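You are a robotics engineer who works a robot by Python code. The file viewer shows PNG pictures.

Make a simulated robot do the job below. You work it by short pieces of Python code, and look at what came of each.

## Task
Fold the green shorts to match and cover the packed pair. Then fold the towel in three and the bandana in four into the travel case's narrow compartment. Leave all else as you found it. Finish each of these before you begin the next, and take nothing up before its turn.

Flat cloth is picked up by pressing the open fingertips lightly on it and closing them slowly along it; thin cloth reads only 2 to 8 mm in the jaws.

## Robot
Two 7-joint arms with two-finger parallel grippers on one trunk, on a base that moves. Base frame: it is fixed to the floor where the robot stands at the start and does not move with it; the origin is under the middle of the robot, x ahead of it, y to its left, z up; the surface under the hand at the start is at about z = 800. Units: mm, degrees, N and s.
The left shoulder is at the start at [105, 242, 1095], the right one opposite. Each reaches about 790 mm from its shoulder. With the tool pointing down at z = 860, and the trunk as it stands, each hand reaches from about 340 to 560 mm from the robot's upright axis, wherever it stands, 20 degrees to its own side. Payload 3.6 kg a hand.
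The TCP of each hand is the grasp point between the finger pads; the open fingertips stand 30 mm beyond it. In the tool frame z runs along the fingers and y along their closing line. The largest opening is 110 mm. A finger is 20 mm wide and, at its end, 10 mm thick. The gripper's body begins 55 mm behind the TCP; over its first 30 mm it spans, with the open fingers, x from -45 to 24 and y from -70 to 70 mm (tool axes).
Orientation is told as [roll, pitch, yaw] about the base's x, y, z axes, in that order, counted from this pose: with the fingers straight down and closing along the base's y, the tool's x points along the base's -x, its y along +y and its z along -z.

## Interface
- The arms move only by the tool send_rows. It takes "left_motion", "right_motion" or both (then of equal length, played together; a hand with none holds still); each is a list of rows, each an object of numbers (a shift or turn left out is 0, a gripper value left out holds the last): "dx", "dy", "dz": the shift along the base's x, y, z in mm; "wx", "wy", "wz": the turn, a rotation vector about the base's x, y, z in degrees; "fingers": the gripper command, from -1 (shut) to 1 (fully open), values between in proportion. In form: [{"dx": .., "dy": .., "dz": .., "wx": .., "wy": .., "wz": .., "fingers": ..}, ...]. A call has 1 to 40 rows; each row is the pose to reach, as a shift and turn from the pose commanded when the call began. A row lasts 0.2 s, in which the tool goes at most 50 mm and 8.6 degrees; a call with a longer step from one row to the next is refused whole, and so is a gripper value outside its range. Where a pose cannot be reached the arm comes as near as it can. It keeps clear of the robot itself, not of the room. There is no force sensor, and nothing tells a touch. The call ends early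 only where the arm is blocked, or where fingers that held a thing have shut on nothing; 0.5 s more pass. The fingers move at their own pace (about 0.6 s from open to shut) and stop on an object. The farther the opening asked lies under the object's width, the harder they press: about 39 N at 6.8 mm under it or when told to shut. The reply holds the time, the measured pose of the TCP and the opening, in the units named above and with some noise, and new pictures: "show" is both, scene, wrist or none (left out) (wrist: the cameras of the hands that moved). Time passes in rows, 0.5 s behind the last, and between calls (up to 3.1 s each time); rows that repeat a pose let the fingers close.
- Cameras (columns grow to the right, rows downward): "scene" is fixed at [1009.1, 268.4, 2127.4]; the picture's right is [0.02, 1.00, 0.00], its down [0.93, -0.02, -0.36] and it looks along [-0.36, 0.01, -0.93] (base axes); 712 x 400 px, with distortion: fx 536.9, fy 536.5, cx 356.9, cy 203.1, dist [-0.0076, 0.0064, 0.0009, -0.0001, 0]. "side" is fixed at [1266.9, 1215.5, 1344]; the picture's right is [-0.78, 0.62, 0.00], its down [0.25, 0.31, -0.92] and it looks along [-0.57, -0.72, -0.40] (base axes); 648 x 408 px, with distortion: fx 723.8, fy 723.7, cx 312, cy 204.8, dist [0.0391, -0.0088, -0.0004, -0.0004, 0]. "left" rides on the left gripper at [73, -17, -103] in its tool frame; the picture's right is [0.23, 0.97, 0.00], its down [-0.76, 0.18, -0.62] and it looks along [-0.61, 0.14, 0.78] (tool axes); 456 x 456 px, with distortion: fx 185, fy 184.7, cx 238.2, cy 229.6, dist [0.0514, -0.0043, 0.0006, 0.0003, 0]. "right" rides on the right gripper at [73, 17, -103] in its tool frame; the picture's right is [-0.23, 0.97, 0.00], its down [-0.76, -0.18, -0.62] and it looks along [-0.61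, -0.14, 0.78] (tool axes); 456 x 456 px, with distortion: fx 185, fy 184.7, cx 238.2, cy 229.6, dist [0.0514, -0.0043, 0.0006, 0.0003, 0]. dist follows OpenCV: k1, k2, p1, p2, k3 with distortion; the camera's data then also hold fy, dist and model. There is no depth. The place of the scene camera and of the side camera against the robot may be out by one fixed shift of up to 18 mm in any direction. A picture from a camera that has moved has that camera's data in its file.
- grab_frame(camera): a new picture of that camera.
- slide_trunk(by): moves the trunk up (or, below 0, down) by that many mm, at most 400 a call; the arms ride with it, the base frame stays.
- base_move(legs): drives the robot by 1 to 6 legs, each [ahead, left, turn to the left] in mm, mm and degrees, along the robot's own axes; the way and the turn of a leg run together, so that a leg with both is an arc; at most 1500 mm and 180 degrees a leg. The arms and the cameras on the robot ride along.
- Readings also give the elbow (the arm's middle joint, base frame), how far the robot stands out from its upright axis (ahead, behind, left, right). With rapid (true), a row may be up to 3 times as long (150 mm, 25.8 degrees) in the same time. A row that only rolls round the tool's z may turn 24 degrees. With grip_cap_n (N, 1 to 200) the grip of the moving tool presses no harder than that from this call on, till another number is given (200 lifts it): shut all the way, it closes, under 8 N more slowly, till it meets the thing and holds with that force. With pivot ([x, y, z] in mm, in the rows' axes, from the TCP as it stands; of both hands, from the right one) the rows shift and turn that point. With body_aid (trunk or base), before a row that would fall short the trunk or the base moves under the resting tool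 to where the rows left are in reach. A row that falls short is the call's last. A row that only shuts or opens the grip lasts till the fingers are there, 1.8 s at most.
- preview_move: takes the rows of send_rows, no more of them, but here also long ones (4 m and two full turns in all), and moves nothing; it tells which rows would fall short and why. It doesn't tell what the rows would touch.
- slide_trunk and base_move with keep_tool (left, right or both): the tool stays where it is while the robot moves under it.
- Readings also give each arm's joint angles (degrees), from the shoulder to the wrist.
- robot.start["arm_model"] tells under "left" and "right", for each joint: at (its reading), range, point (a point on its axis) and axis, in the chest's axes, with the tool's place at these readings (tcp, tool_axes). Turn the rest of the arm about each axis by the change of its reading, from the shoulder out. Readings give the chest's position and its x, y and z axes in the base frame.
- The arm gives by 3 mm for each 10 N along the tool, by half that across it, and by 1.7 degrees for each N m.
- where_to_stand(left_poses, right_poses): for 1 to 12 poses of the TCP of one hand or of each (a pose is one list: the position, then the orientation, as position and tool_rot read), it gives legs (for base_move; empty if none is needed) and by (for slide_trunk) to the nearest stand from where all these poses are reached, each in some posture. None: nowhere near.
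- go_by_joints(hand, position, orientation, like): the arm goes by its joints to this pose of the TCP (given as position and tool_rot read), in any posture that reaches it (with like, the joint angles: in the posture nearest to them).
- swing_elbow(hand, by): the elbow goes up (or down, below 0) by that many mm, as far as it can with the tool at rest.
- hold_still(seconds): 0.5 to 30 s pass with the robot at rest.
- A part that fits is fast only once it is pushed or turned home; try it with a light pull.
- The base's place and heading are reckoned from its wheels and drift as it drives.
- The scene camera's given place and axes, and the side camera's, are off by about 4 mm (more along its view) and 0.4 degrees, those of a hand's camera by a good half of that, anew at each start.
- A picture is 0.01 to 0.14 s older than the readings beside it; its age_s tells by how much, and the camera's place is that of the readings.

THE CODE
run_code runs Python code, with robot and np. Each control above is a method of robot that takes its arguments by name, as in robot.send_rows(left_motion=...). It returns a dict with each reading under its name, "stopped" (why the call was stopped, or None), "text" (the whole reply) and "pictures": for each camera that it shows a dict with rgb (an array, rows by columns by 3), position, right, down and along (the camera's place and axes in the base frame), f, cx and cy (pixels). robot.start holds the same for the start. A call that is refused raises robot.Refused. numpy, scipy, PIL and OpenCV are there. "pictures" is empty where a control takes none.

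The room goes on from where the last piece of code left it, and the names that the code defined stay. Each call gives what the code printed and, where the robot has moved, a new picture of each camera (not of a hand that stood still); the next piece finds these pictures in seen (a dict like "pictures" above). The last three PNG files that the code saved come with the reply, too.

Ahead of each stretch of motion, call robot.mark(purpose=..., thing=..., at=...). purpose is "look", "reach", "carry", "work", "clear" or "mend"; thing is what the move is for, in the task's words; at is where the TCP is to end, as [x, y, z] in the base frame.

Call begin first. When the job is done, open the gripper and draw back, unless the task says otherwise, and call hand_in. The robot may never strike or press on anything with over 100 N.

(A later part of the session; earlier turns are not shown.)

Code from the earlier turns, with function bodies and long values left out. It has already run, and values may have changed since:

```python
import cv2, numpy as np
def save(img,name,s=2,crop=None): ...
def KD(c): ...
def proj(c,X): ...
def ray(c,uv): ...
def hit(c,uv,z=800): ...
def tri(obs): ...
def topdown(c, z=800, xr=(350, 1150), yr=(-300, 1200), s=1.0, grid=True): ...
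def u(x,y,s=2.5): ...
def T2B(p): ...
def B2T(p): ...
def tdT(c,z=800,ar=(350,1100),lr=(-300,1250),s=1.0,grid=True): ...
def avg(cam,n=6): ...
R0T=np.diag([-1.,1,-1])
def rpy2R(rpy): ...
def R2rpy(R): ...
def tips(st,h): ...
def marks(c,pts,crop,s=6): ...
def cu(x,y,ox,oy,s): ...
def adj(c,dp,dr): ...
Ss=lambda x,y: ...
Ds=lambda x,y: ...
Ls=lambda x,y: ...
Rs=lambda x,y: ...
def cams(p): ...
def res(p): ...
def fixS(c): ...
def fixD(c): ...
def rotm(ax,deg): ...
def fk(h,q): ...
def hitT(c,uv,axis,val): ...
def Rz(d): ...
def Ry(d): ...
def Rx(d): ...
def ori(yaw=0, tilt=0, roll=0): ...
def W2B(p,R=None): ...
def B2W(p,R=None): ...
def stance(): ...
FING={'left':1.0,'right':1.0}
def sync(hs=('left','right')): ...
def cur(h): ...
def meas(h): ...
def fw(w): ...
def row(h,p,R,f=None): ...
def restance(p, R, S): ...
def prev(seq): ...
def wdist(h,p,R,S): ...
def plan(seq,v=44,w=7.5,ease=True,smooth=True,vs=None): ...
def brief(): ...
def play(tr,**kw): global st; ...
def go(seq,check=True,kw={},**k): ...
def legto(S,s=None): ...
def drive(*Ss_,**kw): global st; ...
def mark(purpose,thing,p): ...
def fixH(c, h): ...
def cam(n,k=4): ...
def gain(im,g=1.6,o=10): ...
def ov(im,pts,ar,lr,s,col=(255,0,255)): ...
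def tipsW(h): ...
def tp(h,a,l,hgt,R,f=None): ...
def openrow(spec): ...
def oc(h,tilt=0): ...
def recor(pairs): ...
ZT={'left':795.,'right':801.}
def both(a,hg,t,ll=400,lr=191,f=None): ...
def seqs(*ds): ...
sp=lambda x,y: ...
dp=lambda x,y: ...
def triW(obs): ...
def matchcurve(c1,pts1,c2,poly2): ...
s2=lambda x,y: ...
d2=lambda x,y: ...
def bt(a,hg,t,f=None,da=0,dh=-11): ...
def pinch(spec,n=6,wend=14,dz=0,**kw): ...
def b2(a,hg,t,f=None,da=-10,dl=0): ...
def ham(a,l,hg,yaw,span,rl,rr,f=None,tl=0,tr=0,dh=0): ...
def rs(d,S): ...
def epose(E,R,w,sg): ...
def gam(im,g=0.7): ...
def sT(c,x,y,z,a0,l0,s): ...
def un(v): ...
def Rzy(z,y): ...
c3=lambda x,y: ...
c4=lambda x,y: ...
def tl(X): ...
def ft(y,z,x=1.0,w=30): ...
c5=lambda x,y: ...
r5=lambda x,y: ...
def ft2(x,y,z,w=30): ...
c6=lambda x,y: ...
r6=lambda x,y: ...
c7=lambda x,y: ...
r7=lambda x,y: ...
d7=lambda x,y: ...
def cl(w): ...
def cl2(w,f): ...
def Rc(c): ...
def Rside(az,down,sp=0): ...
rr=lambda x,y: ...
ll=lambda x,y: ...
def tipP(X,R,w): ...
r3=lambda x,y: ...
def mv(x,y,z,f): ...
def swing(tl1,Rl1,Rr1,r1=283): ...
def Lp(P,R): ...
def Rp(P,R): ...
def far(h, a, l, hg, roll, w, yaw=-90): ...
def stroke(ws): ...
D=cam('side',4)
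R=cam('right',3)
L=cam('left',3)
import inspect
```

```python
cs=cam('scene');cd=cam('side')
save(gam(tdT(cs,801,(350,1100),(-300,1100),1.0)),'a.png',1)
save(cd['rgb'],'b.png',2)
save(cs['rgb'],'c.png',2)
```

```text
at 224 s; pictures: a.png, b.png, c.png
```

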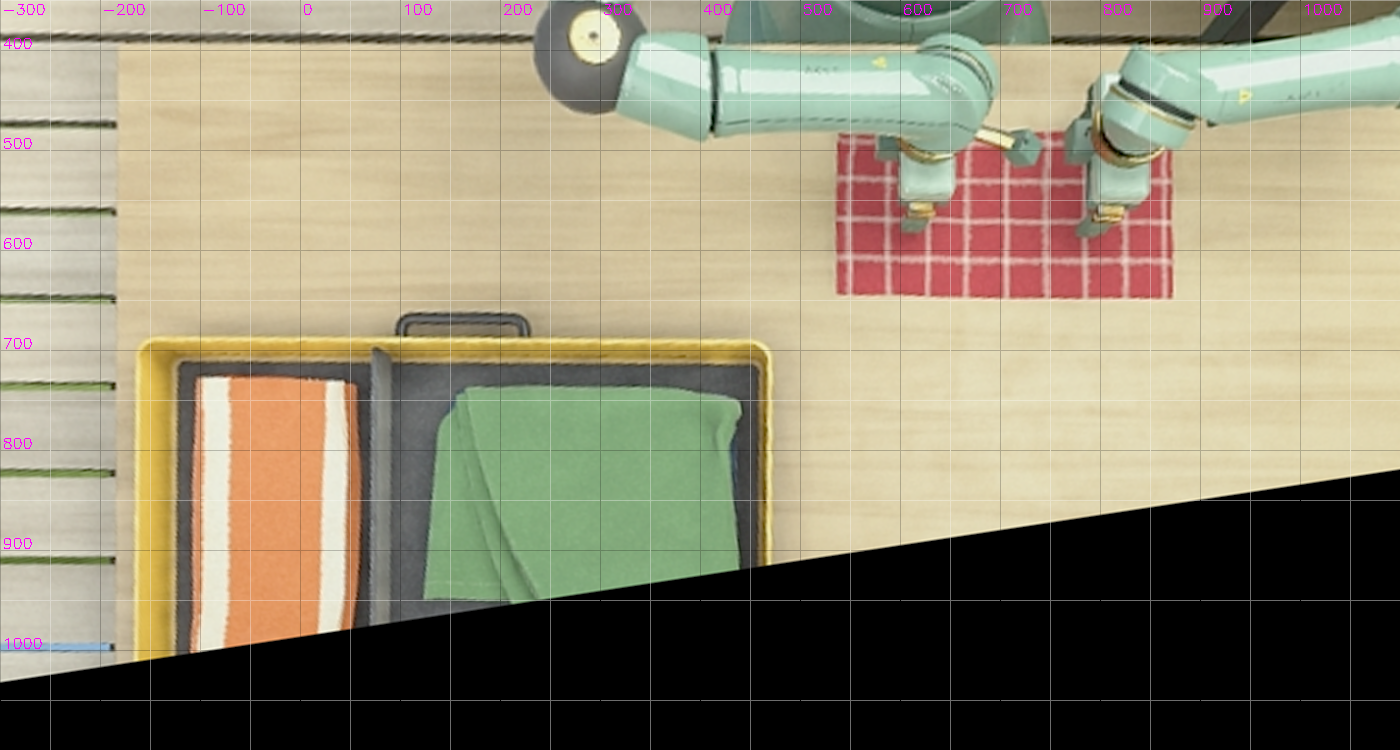

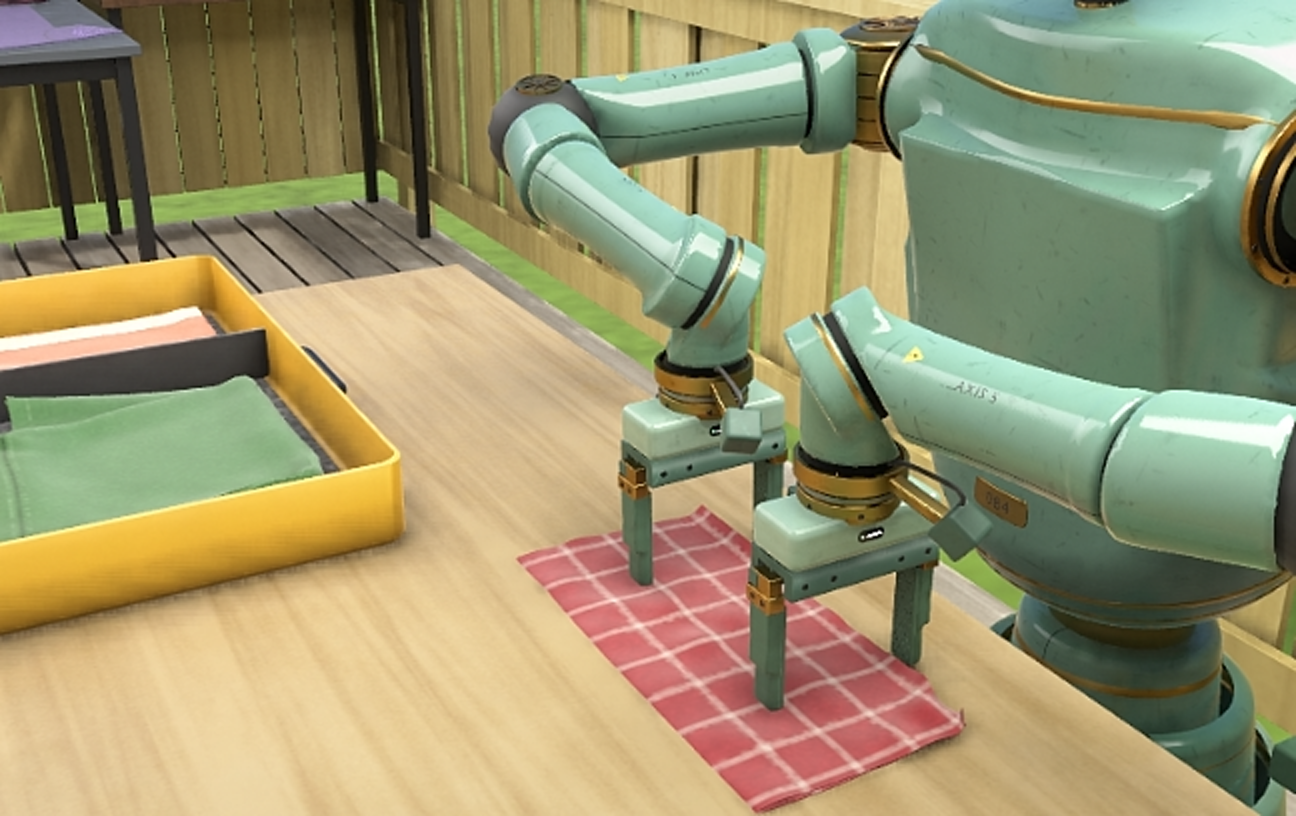

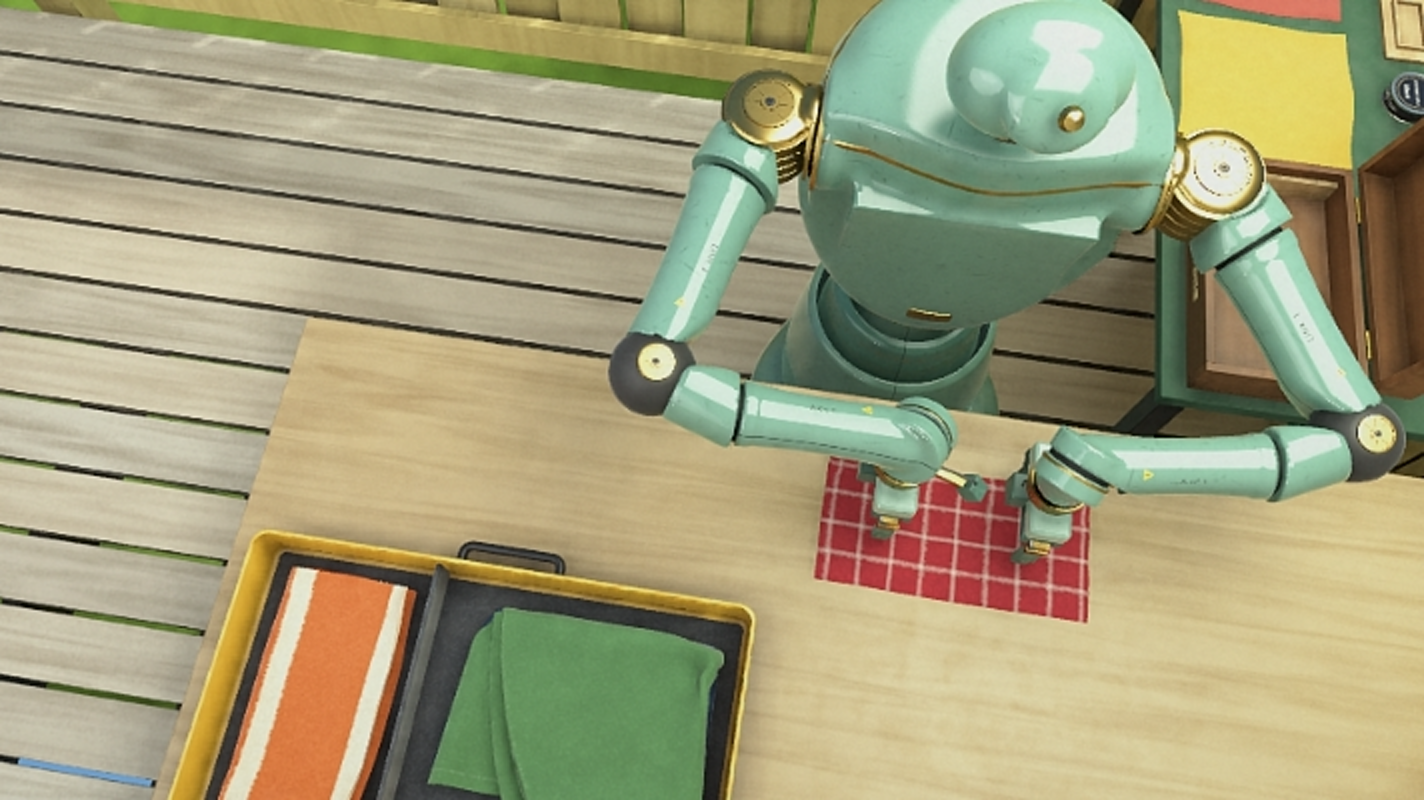

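```python
am=robot.start['arm_model']
for h in ('left','right'):
    J=am[h]['joints'] if 'joints' in am[h] else am[h]
    try: print(h,[j['range'] for j in J])
    except Exception as e: print(h,am[h])
def pair(a,l,hg,psi,sep,tl=0,tr=0,roll=0,w=None):
    u=Rz(psi)@np.array([1.,0,0]);f=None if w is None else (-1. if w<0 else fw(w))
    RL=Rz(psi)@Rx(roll)@Ry(-tl)@R0T;RR=Rz(psi)@Rx(roll)@Ry(-tr)@R0T
    return {'left':tp('left',a-u[0]*sep/2,l-u[1]*sep/2,hg,RL,f),'right':tp('right',a+u[0]*sep/2,l+u[1]*sep/2,hg,RR,f)}
for sep,tl,tr in [(137,0,0),(137,5,-5),(137,8,-8),(137,12,-12)]:
    s=seqs(pair(516.5,698,35,-90,176,0,0,0,96),pair(530,700,35,-60,170,tl/3,tr/3,0,70),pair(545,702,35,-30,160,tl*2/3,tr*2/3,0,50),pair(556,704,30,0,sep,tl,tr,0,42),pair(556,704,3,0,sep,tl,tr,0,42))
    print(sep,tl,tr,prev(s)[:700]);print()
```

```text
left {'at': [106.23, 61.28, -80.79, 114.06, 139.6, -124.52, 97.12], 'range': [[-66.0, 170.0], [-23.0, 147.0], [-147.0, 147.0], [2.0, 144.0], [-164.0, 164.0], [-164.0, 164.0], [-172.0, 172.0]], 'point': [[19.2, 173.6, 0.2], [19.2, 241.6, 0.2], [62.4, 323.7, 12.8], [186.1, 501.4, 53.7], [256.5, 446.2, 90.3], [360.3, 291.4, 150.4], [373.1, 291.4, 96.9]], 'axis': [[0.0, -1.0, -0.0001], [-0.2801, -0.0001, 0.96], [-0.4612, -0.877, -0.1347], [0.4112, -0.0768, -0.9083], [-0.5299, 0.7907, -0.3067], [-0.9525, 0.1052, 0.2859], [-0.2333, -0.0002, 0.9724]], 'slides': [False, False, False, False, False, False, False], 'tcp': [404.6, 291.4, -34.4], 'tool_axes': [[-0.9724, -0.0024, -0.2333], [-0.0024, 1.0, -0.0003], [0.2333, 0.0002, -0.9724]]}
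right {'at': [124.81, 24.1, -99.43, 110.16, -103.43, 100.4, -127.7], 'range': [[-66.0, 170.0], [-23.0, 147.0], [-147.0, 147.0], [2.0, 144.0], [-164.0, 164.0], [-164.0, 164.0], [-172.0, 172.0]], 'point': [[19.3, -173.8, 0.1], [19.3, -241.8, 0.1], [89.4, -280.0, 48.9], [265.4, -343.0, 165.6], [303.0, -254.2, 172.6], [330.5, -61.1, 155.0], [343.8, -61.5, 101.6]], 'axis': [[0.0, -1.0, -0.0001], [0.5713, 0.0001, -0.8207], [0.7492, -0.4083, 0.5215], [-0.5087, 0.1494, 0.8479], [0.1399, 0.9861, -0.0898], [-0.5432, 0.5246, -0.6555], [0.2434, -0.0065, -0.9699]], 'slides': [False, False, False, False, False, False, False], 'tcp': [376.7, -62.3, -29.3], 'tool_axes': [[-0.9699, -0.0024, -0.2434], [-0.0008, 1.0, -0.0069], [0.2434, -0.0065, -0.9699]]}
137 0 0 every row is in reach

137 5 -5 every row is in reach

137 8 -8 every row is in reach

137 12 -12 every row is in reach
at 224 s; pictures: scene, side
```

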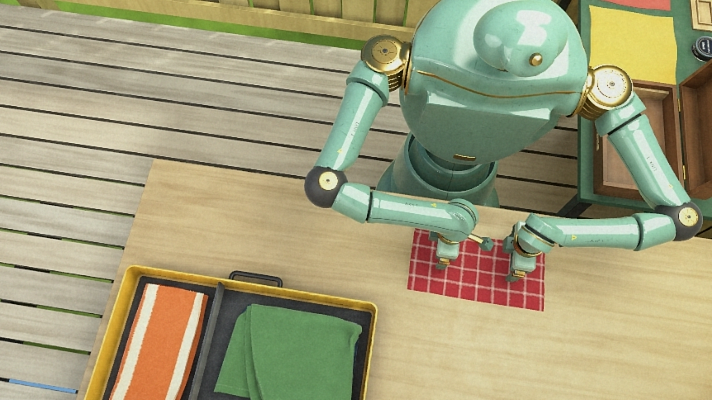

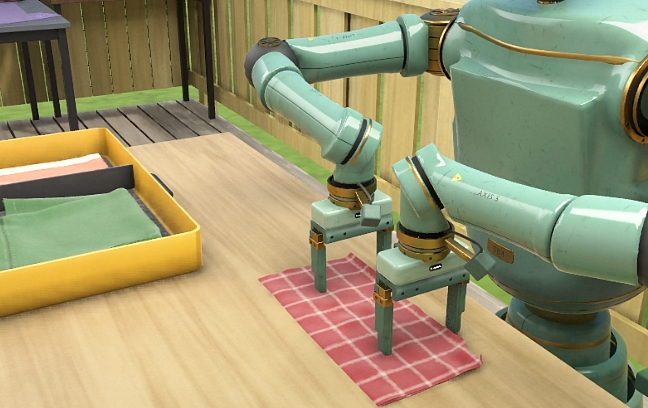

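```python
def pair(a,l,hg,psi,sep,tl=0,tr=0,roll=0,w=None):
    u=Rz(psi)@np.array([1.,0,0]);f=None if w is None else (-1. if w<0 else fw(w))
    RL=Rz(psi)@Rx(roll)@Ry(-tl)@R0T;RR=Rz(psi)@Rx(roll)@Ry(-tr)@Rz(180)@R0T
    return {'left':tp('left',a-u[0]*sep/2,l-u[1]*sep/2,hg,RL,f),'right':tp('right',a+u[0]*sep/2,l+u[1]*sep/2,hg,RR,f)}
def handpts(h,p,R):
    g=np.array([[x,y,z] for x in np.linspace(-45,24,6) for y in np.linspace(-72,72,11) for z in (-55,-85,-115)])
    c=np.array([[x,y+(-17 if h=='left' else 17),z] for x in (55,75,97) for y in (-20,0,20) for z in (-90,-110,-130)])
    return np.vstack([g,c])@R.T+p
from scipy.spatial.distance import cdist
def gap(tr): return [round(cdist(handpts('left',*a[:2]),handpts('right',*b[:2])).min()) for a,b in zip(tr['left'],tr['right'])]
def H2(aL,lL,yL,aR,lR,yR,hg,w): return {'left':tp('left',aL,lL,hg,ori(yL),fw(w)),'right':tp('right',aR,lR,hg,ori(yR),fw(w))}
d0={h:(cur(h)[0]+np.array([0,0,22]),cur(h)[1],FING[h]) for h in ('left','right')}
app=seqs(d0,H2(495,770,-45,575,630,-135,40,70),H2(487,728,-10,625,678,-170,36,48),pair(557,704,28,0,137,w=42))
tr=plan(app);print(len(tr['left']),gap(tr))
full=seqs(d0,H2(495,770,-45,575,630,-135,40,70),H2(487,728,-10,625,678,-170,36,48),pair(557,704,28,0,137,w=42),pair(557,704,0,0,137),pair(557,704,170,0,137),pair(600,660,230,-45,137),pair(640,620,250,-90,137,roll=15))
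print(prev(full)[:600])
for S in [(175,40,0),(140,0,0)]:
    lay=[rs(pair(*x[:3],-90,137,roll=x[3]),S) for x in [(S[0]+540,S[1]-40,250,15),(850,-18,245,30),(975,-18,185,45),(940,-18,150,42),(870,-18,85,30),(795,-18,22,15),(785,-18,80,15)]]
    s2={h:full[h]+[d[h] for d in lay] for h in full}
    print(S,prev(s2)[:900])
```

```text
14 [35, 36, 40, 49, 43, 39, 39, 30, 24, 23, 27, 33, 41, 47]
right hand would fall short: row 8 (row 8: joint 7 at its end (1 is at the shoulder); short by 11.0 mm and 61.0 degrees; another posture of the arm reaches the last pose; with body_aid the robot looks for a place from which the rows are in reach)
(175, 40, 0) right hand would fall short: row 8, 9 (row 8: joint 7 at its end (1 is at the shoulder); short by 11.0 mm and 61.0 degrees; another posture of the arm reaches the last pose; with body_aid the robot looks for a place from which the rows are in reach)
(140, 0, 0) left hand would fall short: row 11 (row 11: the arm is stretched; short by 8.0 mm and 1.0 degrees; another posture of the arm reaches the last pose; with body_aid the robot looks for a place from which the rows are in reach)
right hand would fall short: row 8, 9 (row 8: joint 7 at its end (1 is at the shoulder); short by 11.0 mm and 61.0 degrees; another posture of the arm reaches the last pose; with body_aid the robot looks for a place from which the rows are in reach)
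at 224 s; pictures: scene, side
```

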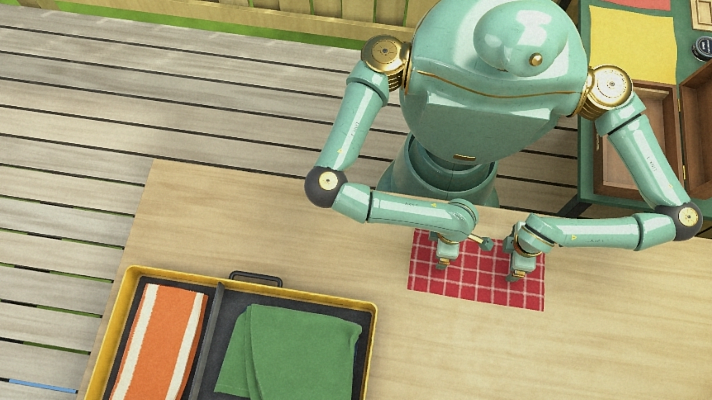

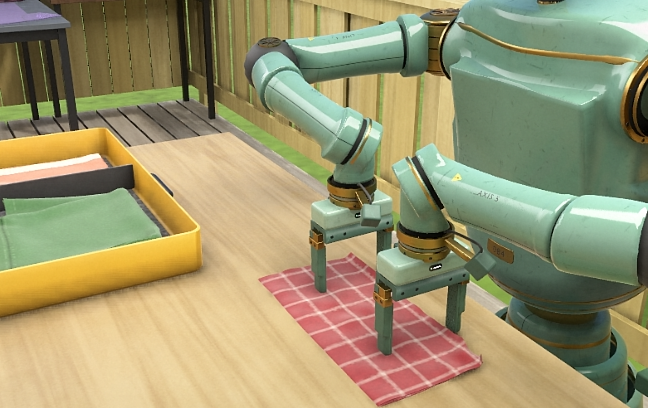

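```python
def prev(seq):
    kw={}
    for h,v in seq.items():
        rows=[row(h,*x) for x in v];last=np.zeros(3)
        for r in rows:
            w=np.array([r['wx'],r['wy'],r['wz']]);n=np.linalg.norm(w)
            if n>1e-6:
                w2=w*(n-360)/n
                if np.linalg.norm(w2-last)<np.linalg.norm(w-last): w=w2
            r['wx'],r['wy'],r['wz']=map(float,w);last=w
        kw[h+'_motion']=rows
    return robot.preview_move(**kw)['text']
for S in [(175,40,0),(140,0,0),(185,50,-8)]:
    lay=[rs(pair(*x[:3],-90,137,roll=x[3]),S) for x in [(S[0]+540,S[1]-40,250,15),(850,-18,245,30),(975,-18,185,45),(940,-18,150,42),(870,-18,85,30),(795,-18,22,15),(785,-18,80,15)]]
    s2={h:full[h]+[d[h] for d in lay] for h in full}
    print(S,prev(s2)[:1200])
```

```text
(175, 40, 0) every row is in reach
(140, 0, 0) left hand would fall short: row 11 (row 11: the arm is stretched; short by 8.0 mm and 1.0 degrees; another posture of the arm reaches the last pose; with body_aid the robot looks for a place from which the rows are in reach)
(185, 50, -8) every row is in reach
at 224 s; pictures: scene, side
```

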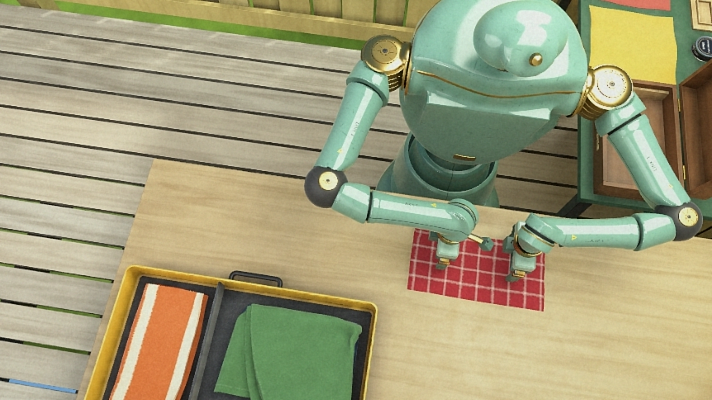

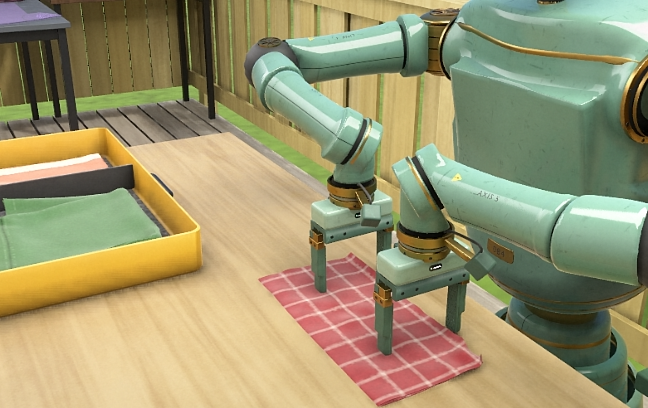

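```python
app=seqs(d0,H2(495,778,-40,578,625,-140,38,70),H2(484,738,-3,628,668,-177,36,48),pair(556,703,28,0,139,w=42))
tr=plan(app);print(len(tr['left']),gap(tr))
mark('reach','bandana',(556,703,830))
if min(gap(tr))>20: print(go(app))
brief()
cl=cam('left');cr=cam('right');cs=cam('scene');cd=cam('side')
A=(440,680);Lr=(500,900)
im=np.vstack([gam(tdT(cl,ZT['left']+3,A,Lr,2.5)),gam(tdT(cr,ZT['right']+3,A,Lr,2.5))]);save(im,'a.png',1)
save(cd['rgb'],'b.png',3,(200,120,560,408))
```

```text
14 [35, 36, 42, 54, 47, 45, 47, 39, 31, 33, 39, 46, 50, 49]
True
left: p=[485.7 702.  853.3] err=[-0.8 -1.   0.3] rpy=[-0.  0. -0.] w=41.6 elbow=[ 497.  985. 1106.] q=[ 106.   23. -104.  122.  113.  -93.  126.]
right: p=[625.5 703.1 858.6] err=[-0.   0.1 -0.4] rpy=[ -0.   0. 180.] w=41.8 elbow=[ 514.  435. 1053.] q=[  95.   -0.  -87.   73. -134.  109.   38.]
stance [ 99.6 641.5   0.7] chest 1101.7 t 227.1
at 227 s; pictures: scene, right, left, side, a.png, b.png
```

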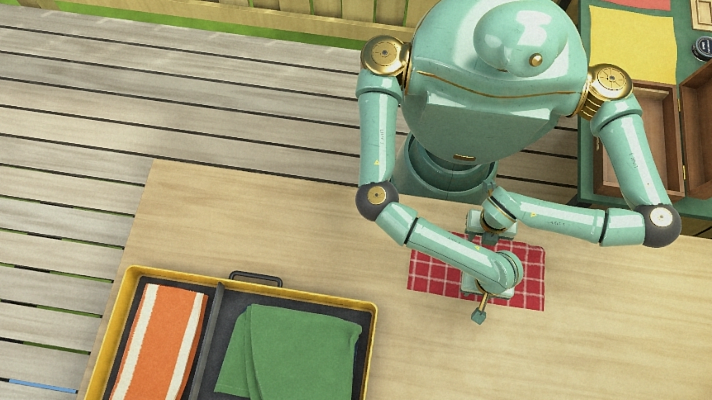

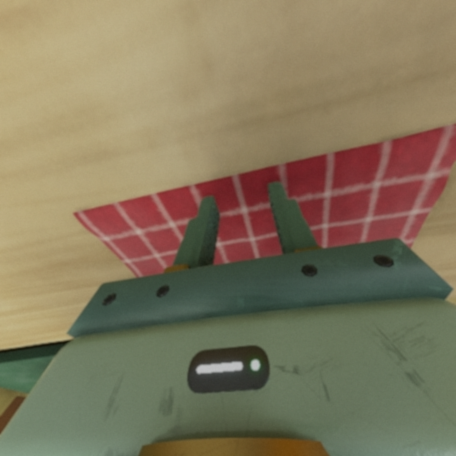

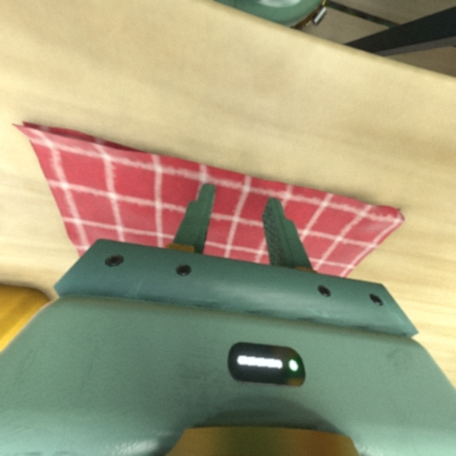

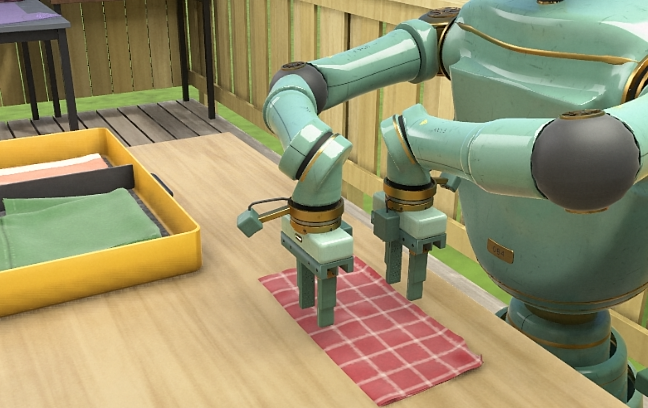

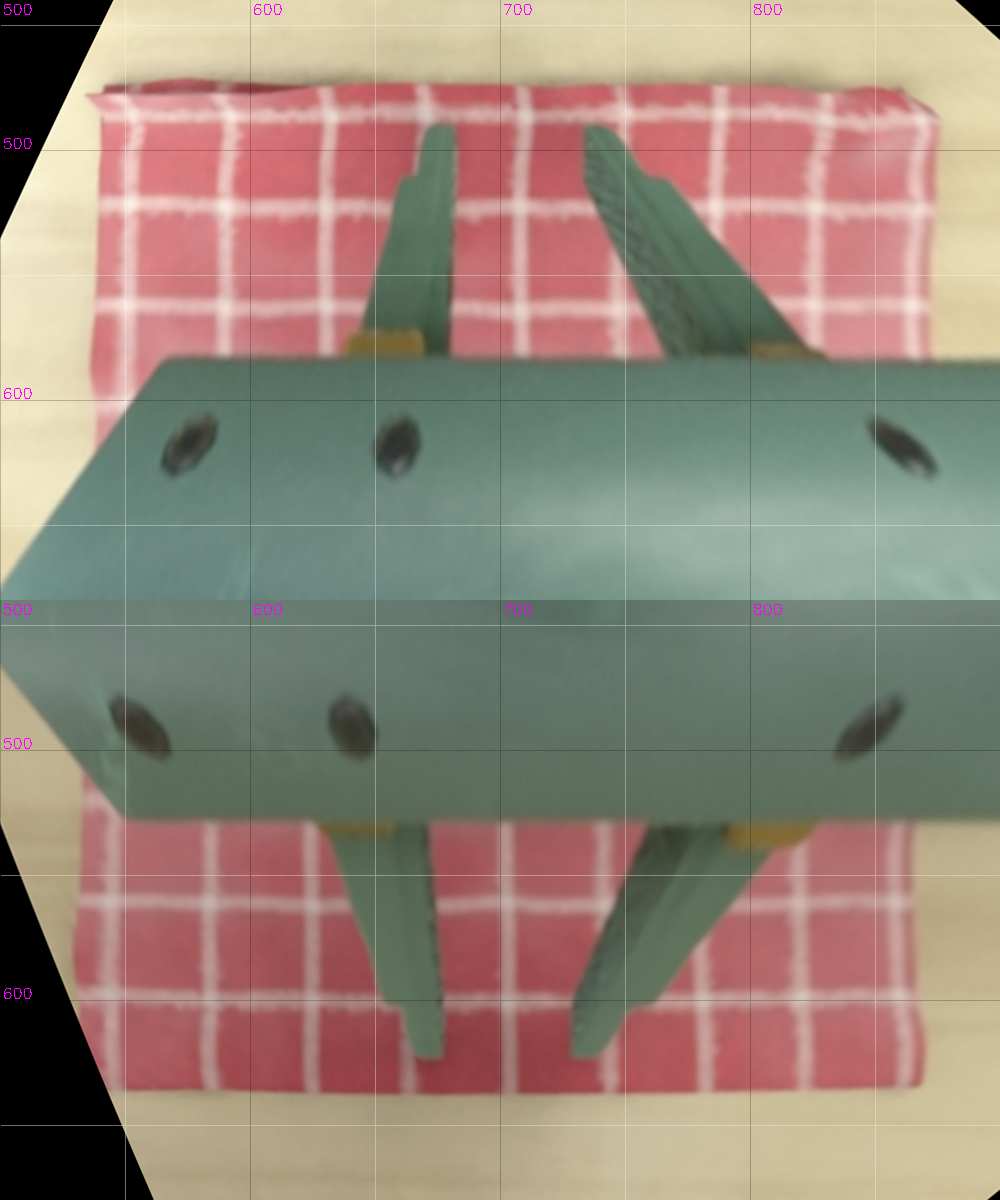

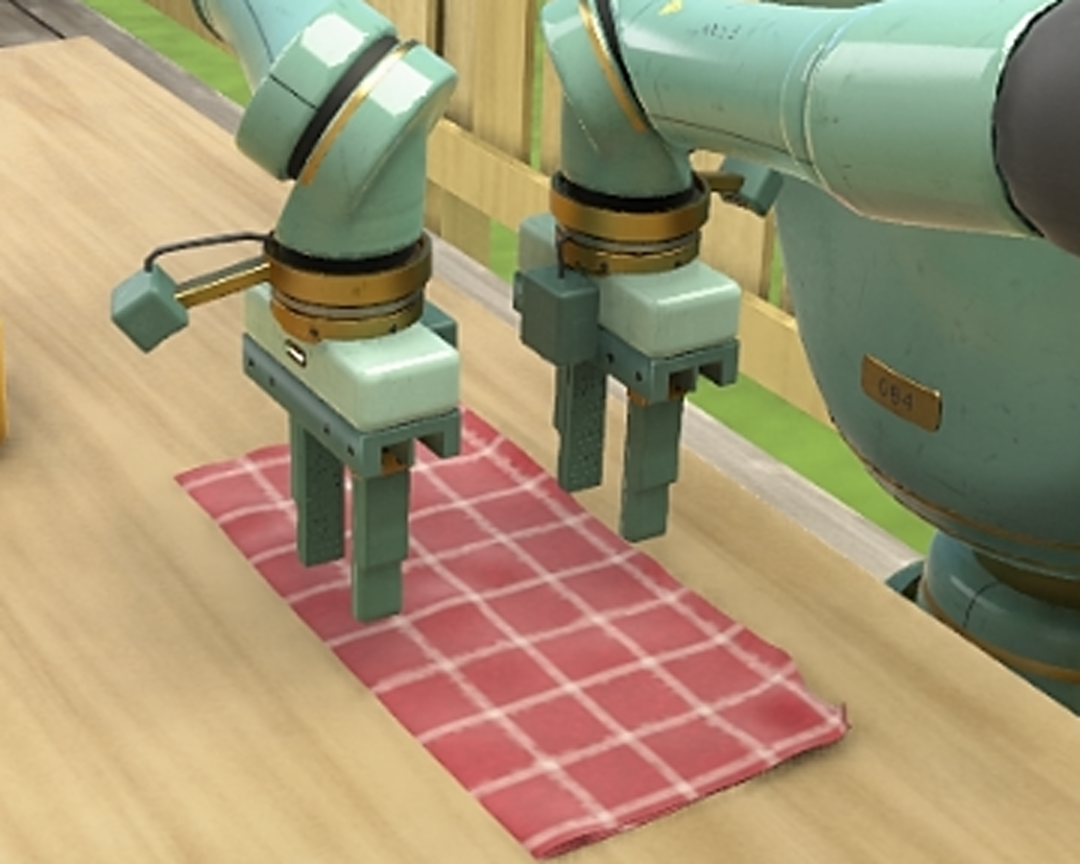

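```python
def PP(hl,hr,w=42): return {'left':tp('left',487,704.5,hl,ori(0),fw(w)),'right':tp('right',623,703.2,hr,ori(180),fw(w))}
mark('reach','bandana',(555,704,828))
print(go(seqs(PP(10,10),PP(0.0,0.8)),vs=[20,6]))
brief()
cl=cam('left');cr=cam('right');cd=cam('side')
im=np.vstack([gam(tdT(cl,ZT['left']+3,(440,560),Lr,2.5)),gam(tdT(cr,ZT['right']+3,(560,680),Lr,2.5))]);save(im,'a.png',1)
save(cd['rgb'],'b.png',4,(250,220,500,408))
```

```text
True
left: p=[486.3 704.1 829.1] err=[-0.7 -0.4  4.1] rpy=[-0. -0. -0.] w=41.6 elbow=[ 496.  986. 1084.] q=[ 102.   24. -104.  121.  109.  -93.  126.]
right: p=[622.5 703.6 834.9] err=[-0.5  0.4  3.1] rpy=[  0.   0. 180.] w=41.8 elbow=[ 512.  437. 1039.] q=[  93.   -0.  -88.   72. -135.  107.   39.]
stance [ 99.6 641.6   0.7] chest 1101.7 t 228.3
at 228 s; pictures: scene, right, left, side, a.png, b.png
```

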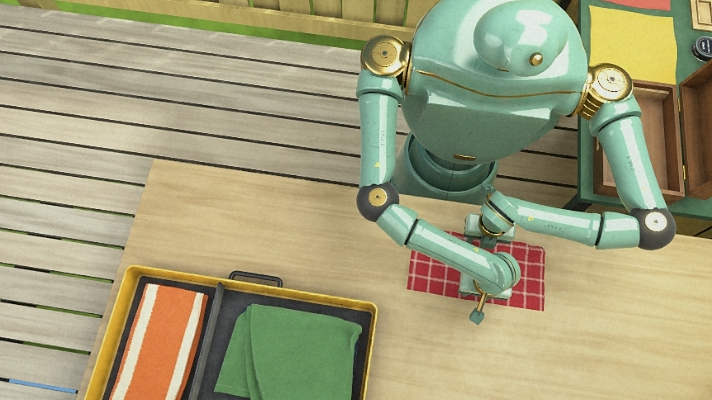

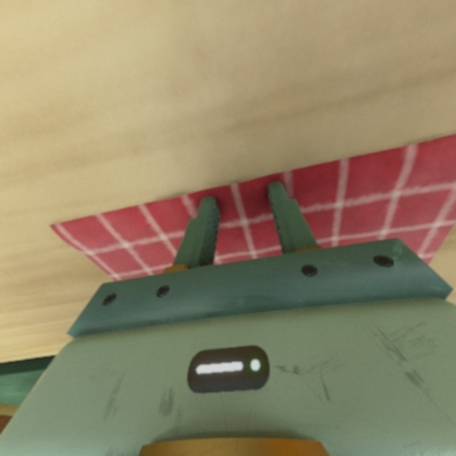

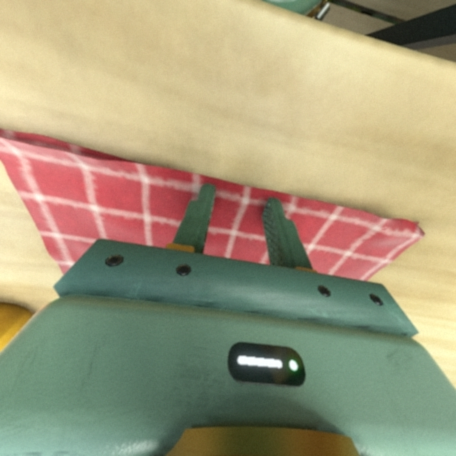

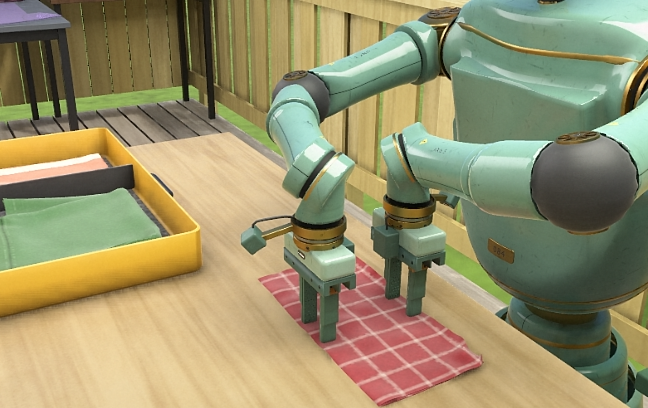

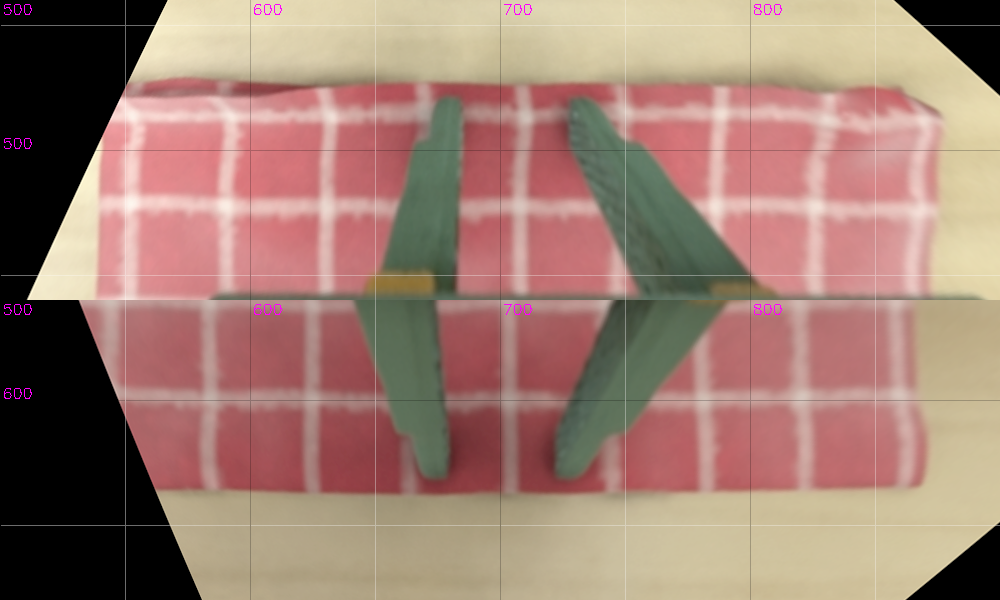

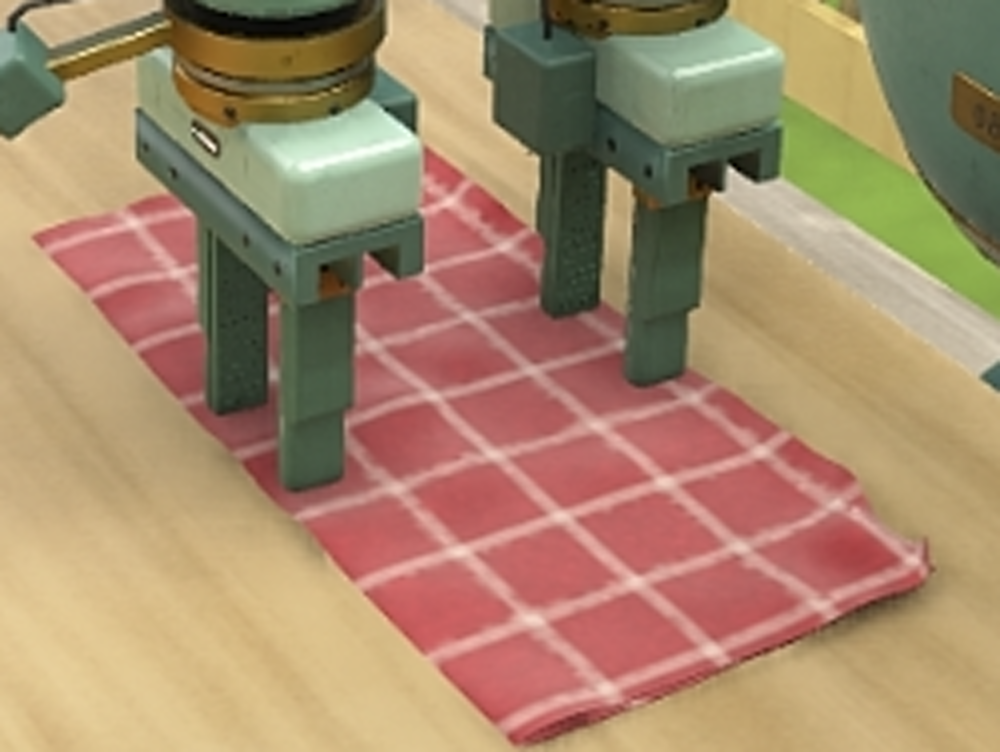

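```python
mark('work','bandana',(555,704,828))
print(pinch({'left':0,'right':0},n=7,wend=14))
brief()
cl=cam('left');cr=cam('right');cd=cam('side');cs=cam('scene')
im=np.vstack([gam(tdT(cl,ZT['left']+3,(440,560),Lr,2.5)),gam(tdT(cr,ZT['right']+3,(560,680),Lr,2.5))]);save(im,'a.png',1)
save(cd['rgb'],'b.png',4,(250,220,500,408))
save(np.hstack([gam(cl['rgb'][140:270,170:320]),gam(cr['rgb'][140:270,170:320])]),'c.png',4.5)
```

```text
True
left: p=[486.6 703.7 829. ] err=[-0.4 -0.8  4. ] rpy=[-0. -0.  0.] w=1.9 elbow=[ 496.  986. 1084.] q=[ 102.   23. -104.  121.  109.  -93.  126.]
right: p=[622.4 703.8 834.9] err=[-0.6  0.6  3.1] rpy=[   0.    0. -180.] w=1.8 elbow=[ 512.  437. 1039.] q=[  93.   -1.  -88.   72. -135.  107.   39.]
stance [ 99.6 641.5   0.7] chest 1101.5 t 232.7
at 233 s; pictures: scene, right, left, side, a.png, b.png, c.png
```

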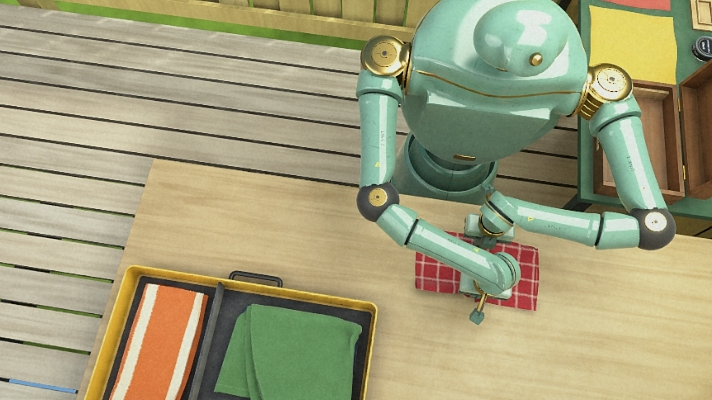

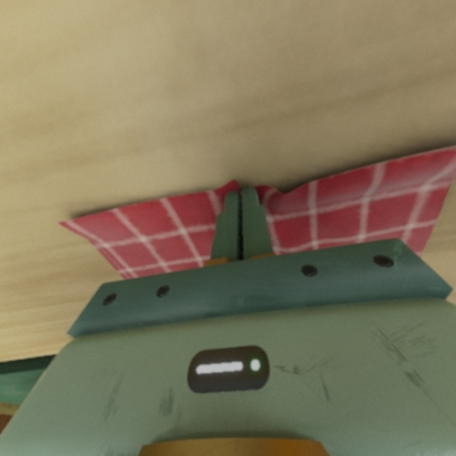

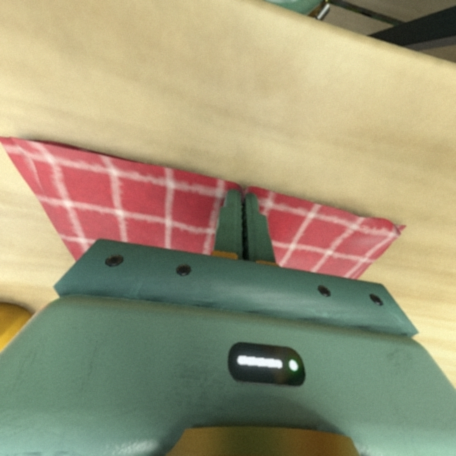

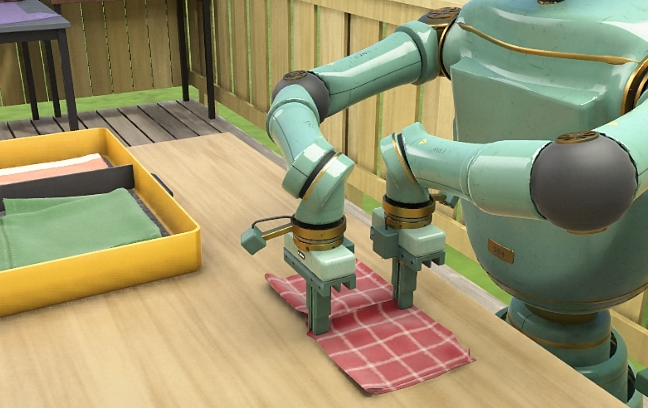

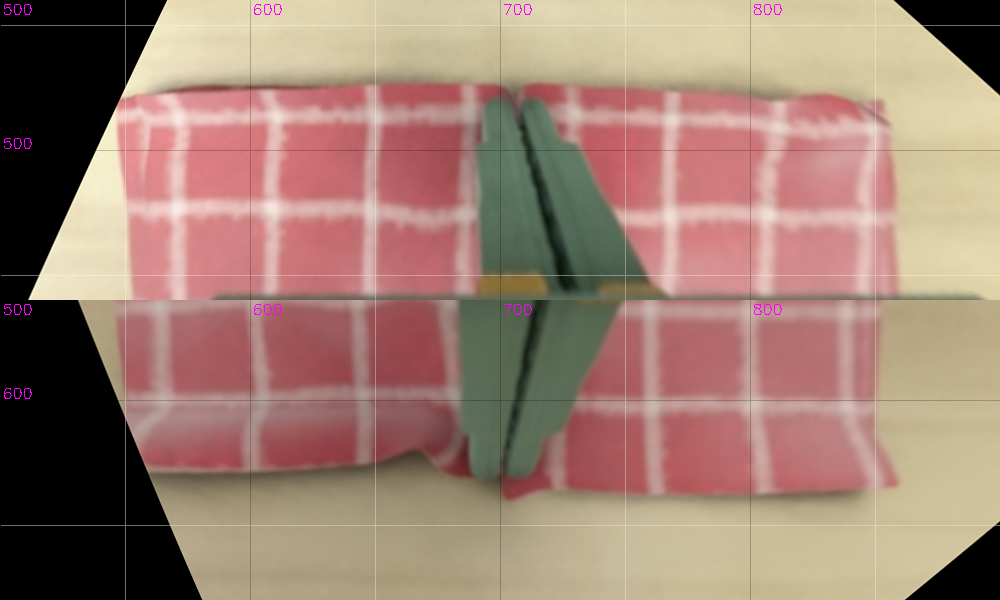

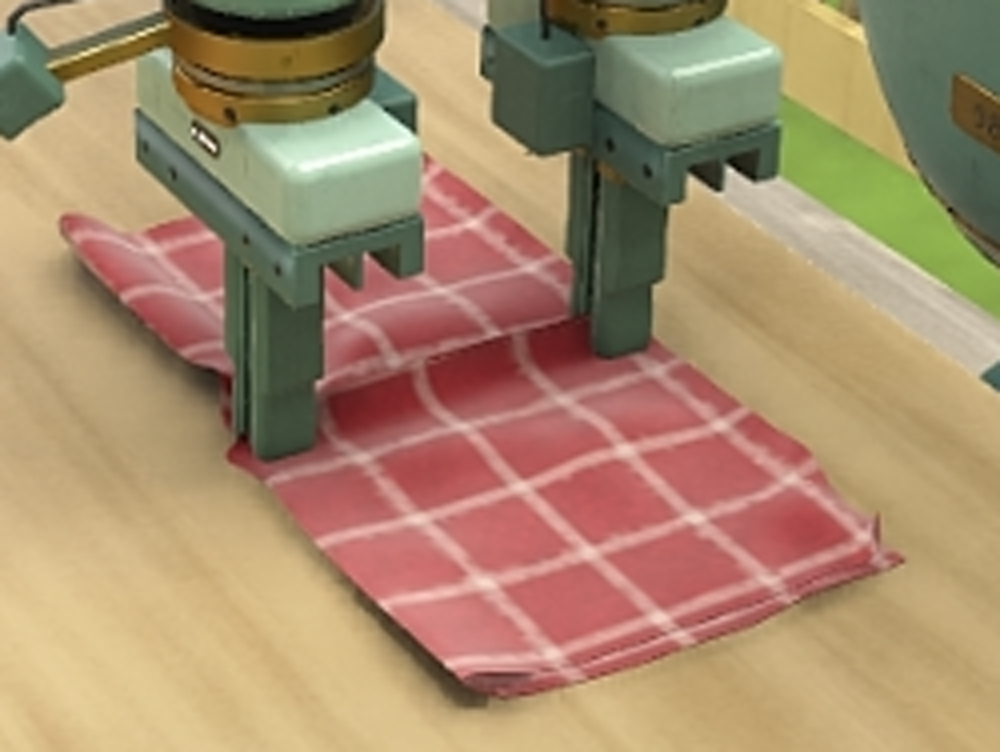

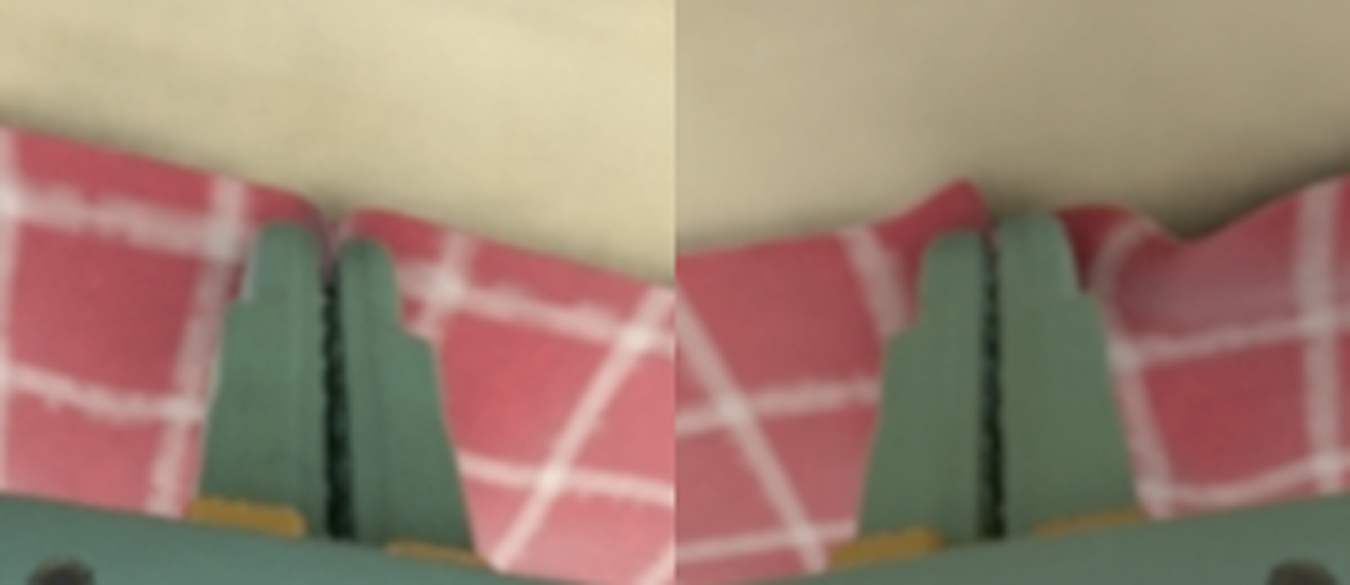

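```python
cl=cam('left',12);cr=cam('right',12);cd=cam('side',12);cs=cam('scene',8)
save(np.hstack([gam(cl['rgb'][170:220,215:275],0.6),gam(cr['rgb'][165:215,215:275],0.6)]),'a.png',11)
save(gam(cd['rgb'],0.8),'b.png',6,(255,260,490,405))
save(gam(tdT(cs,802,(440,680),(500,900),3.0)),'c.png',1)
```

```text
at 233 s; pictures: a.png, b.png, c.png
```

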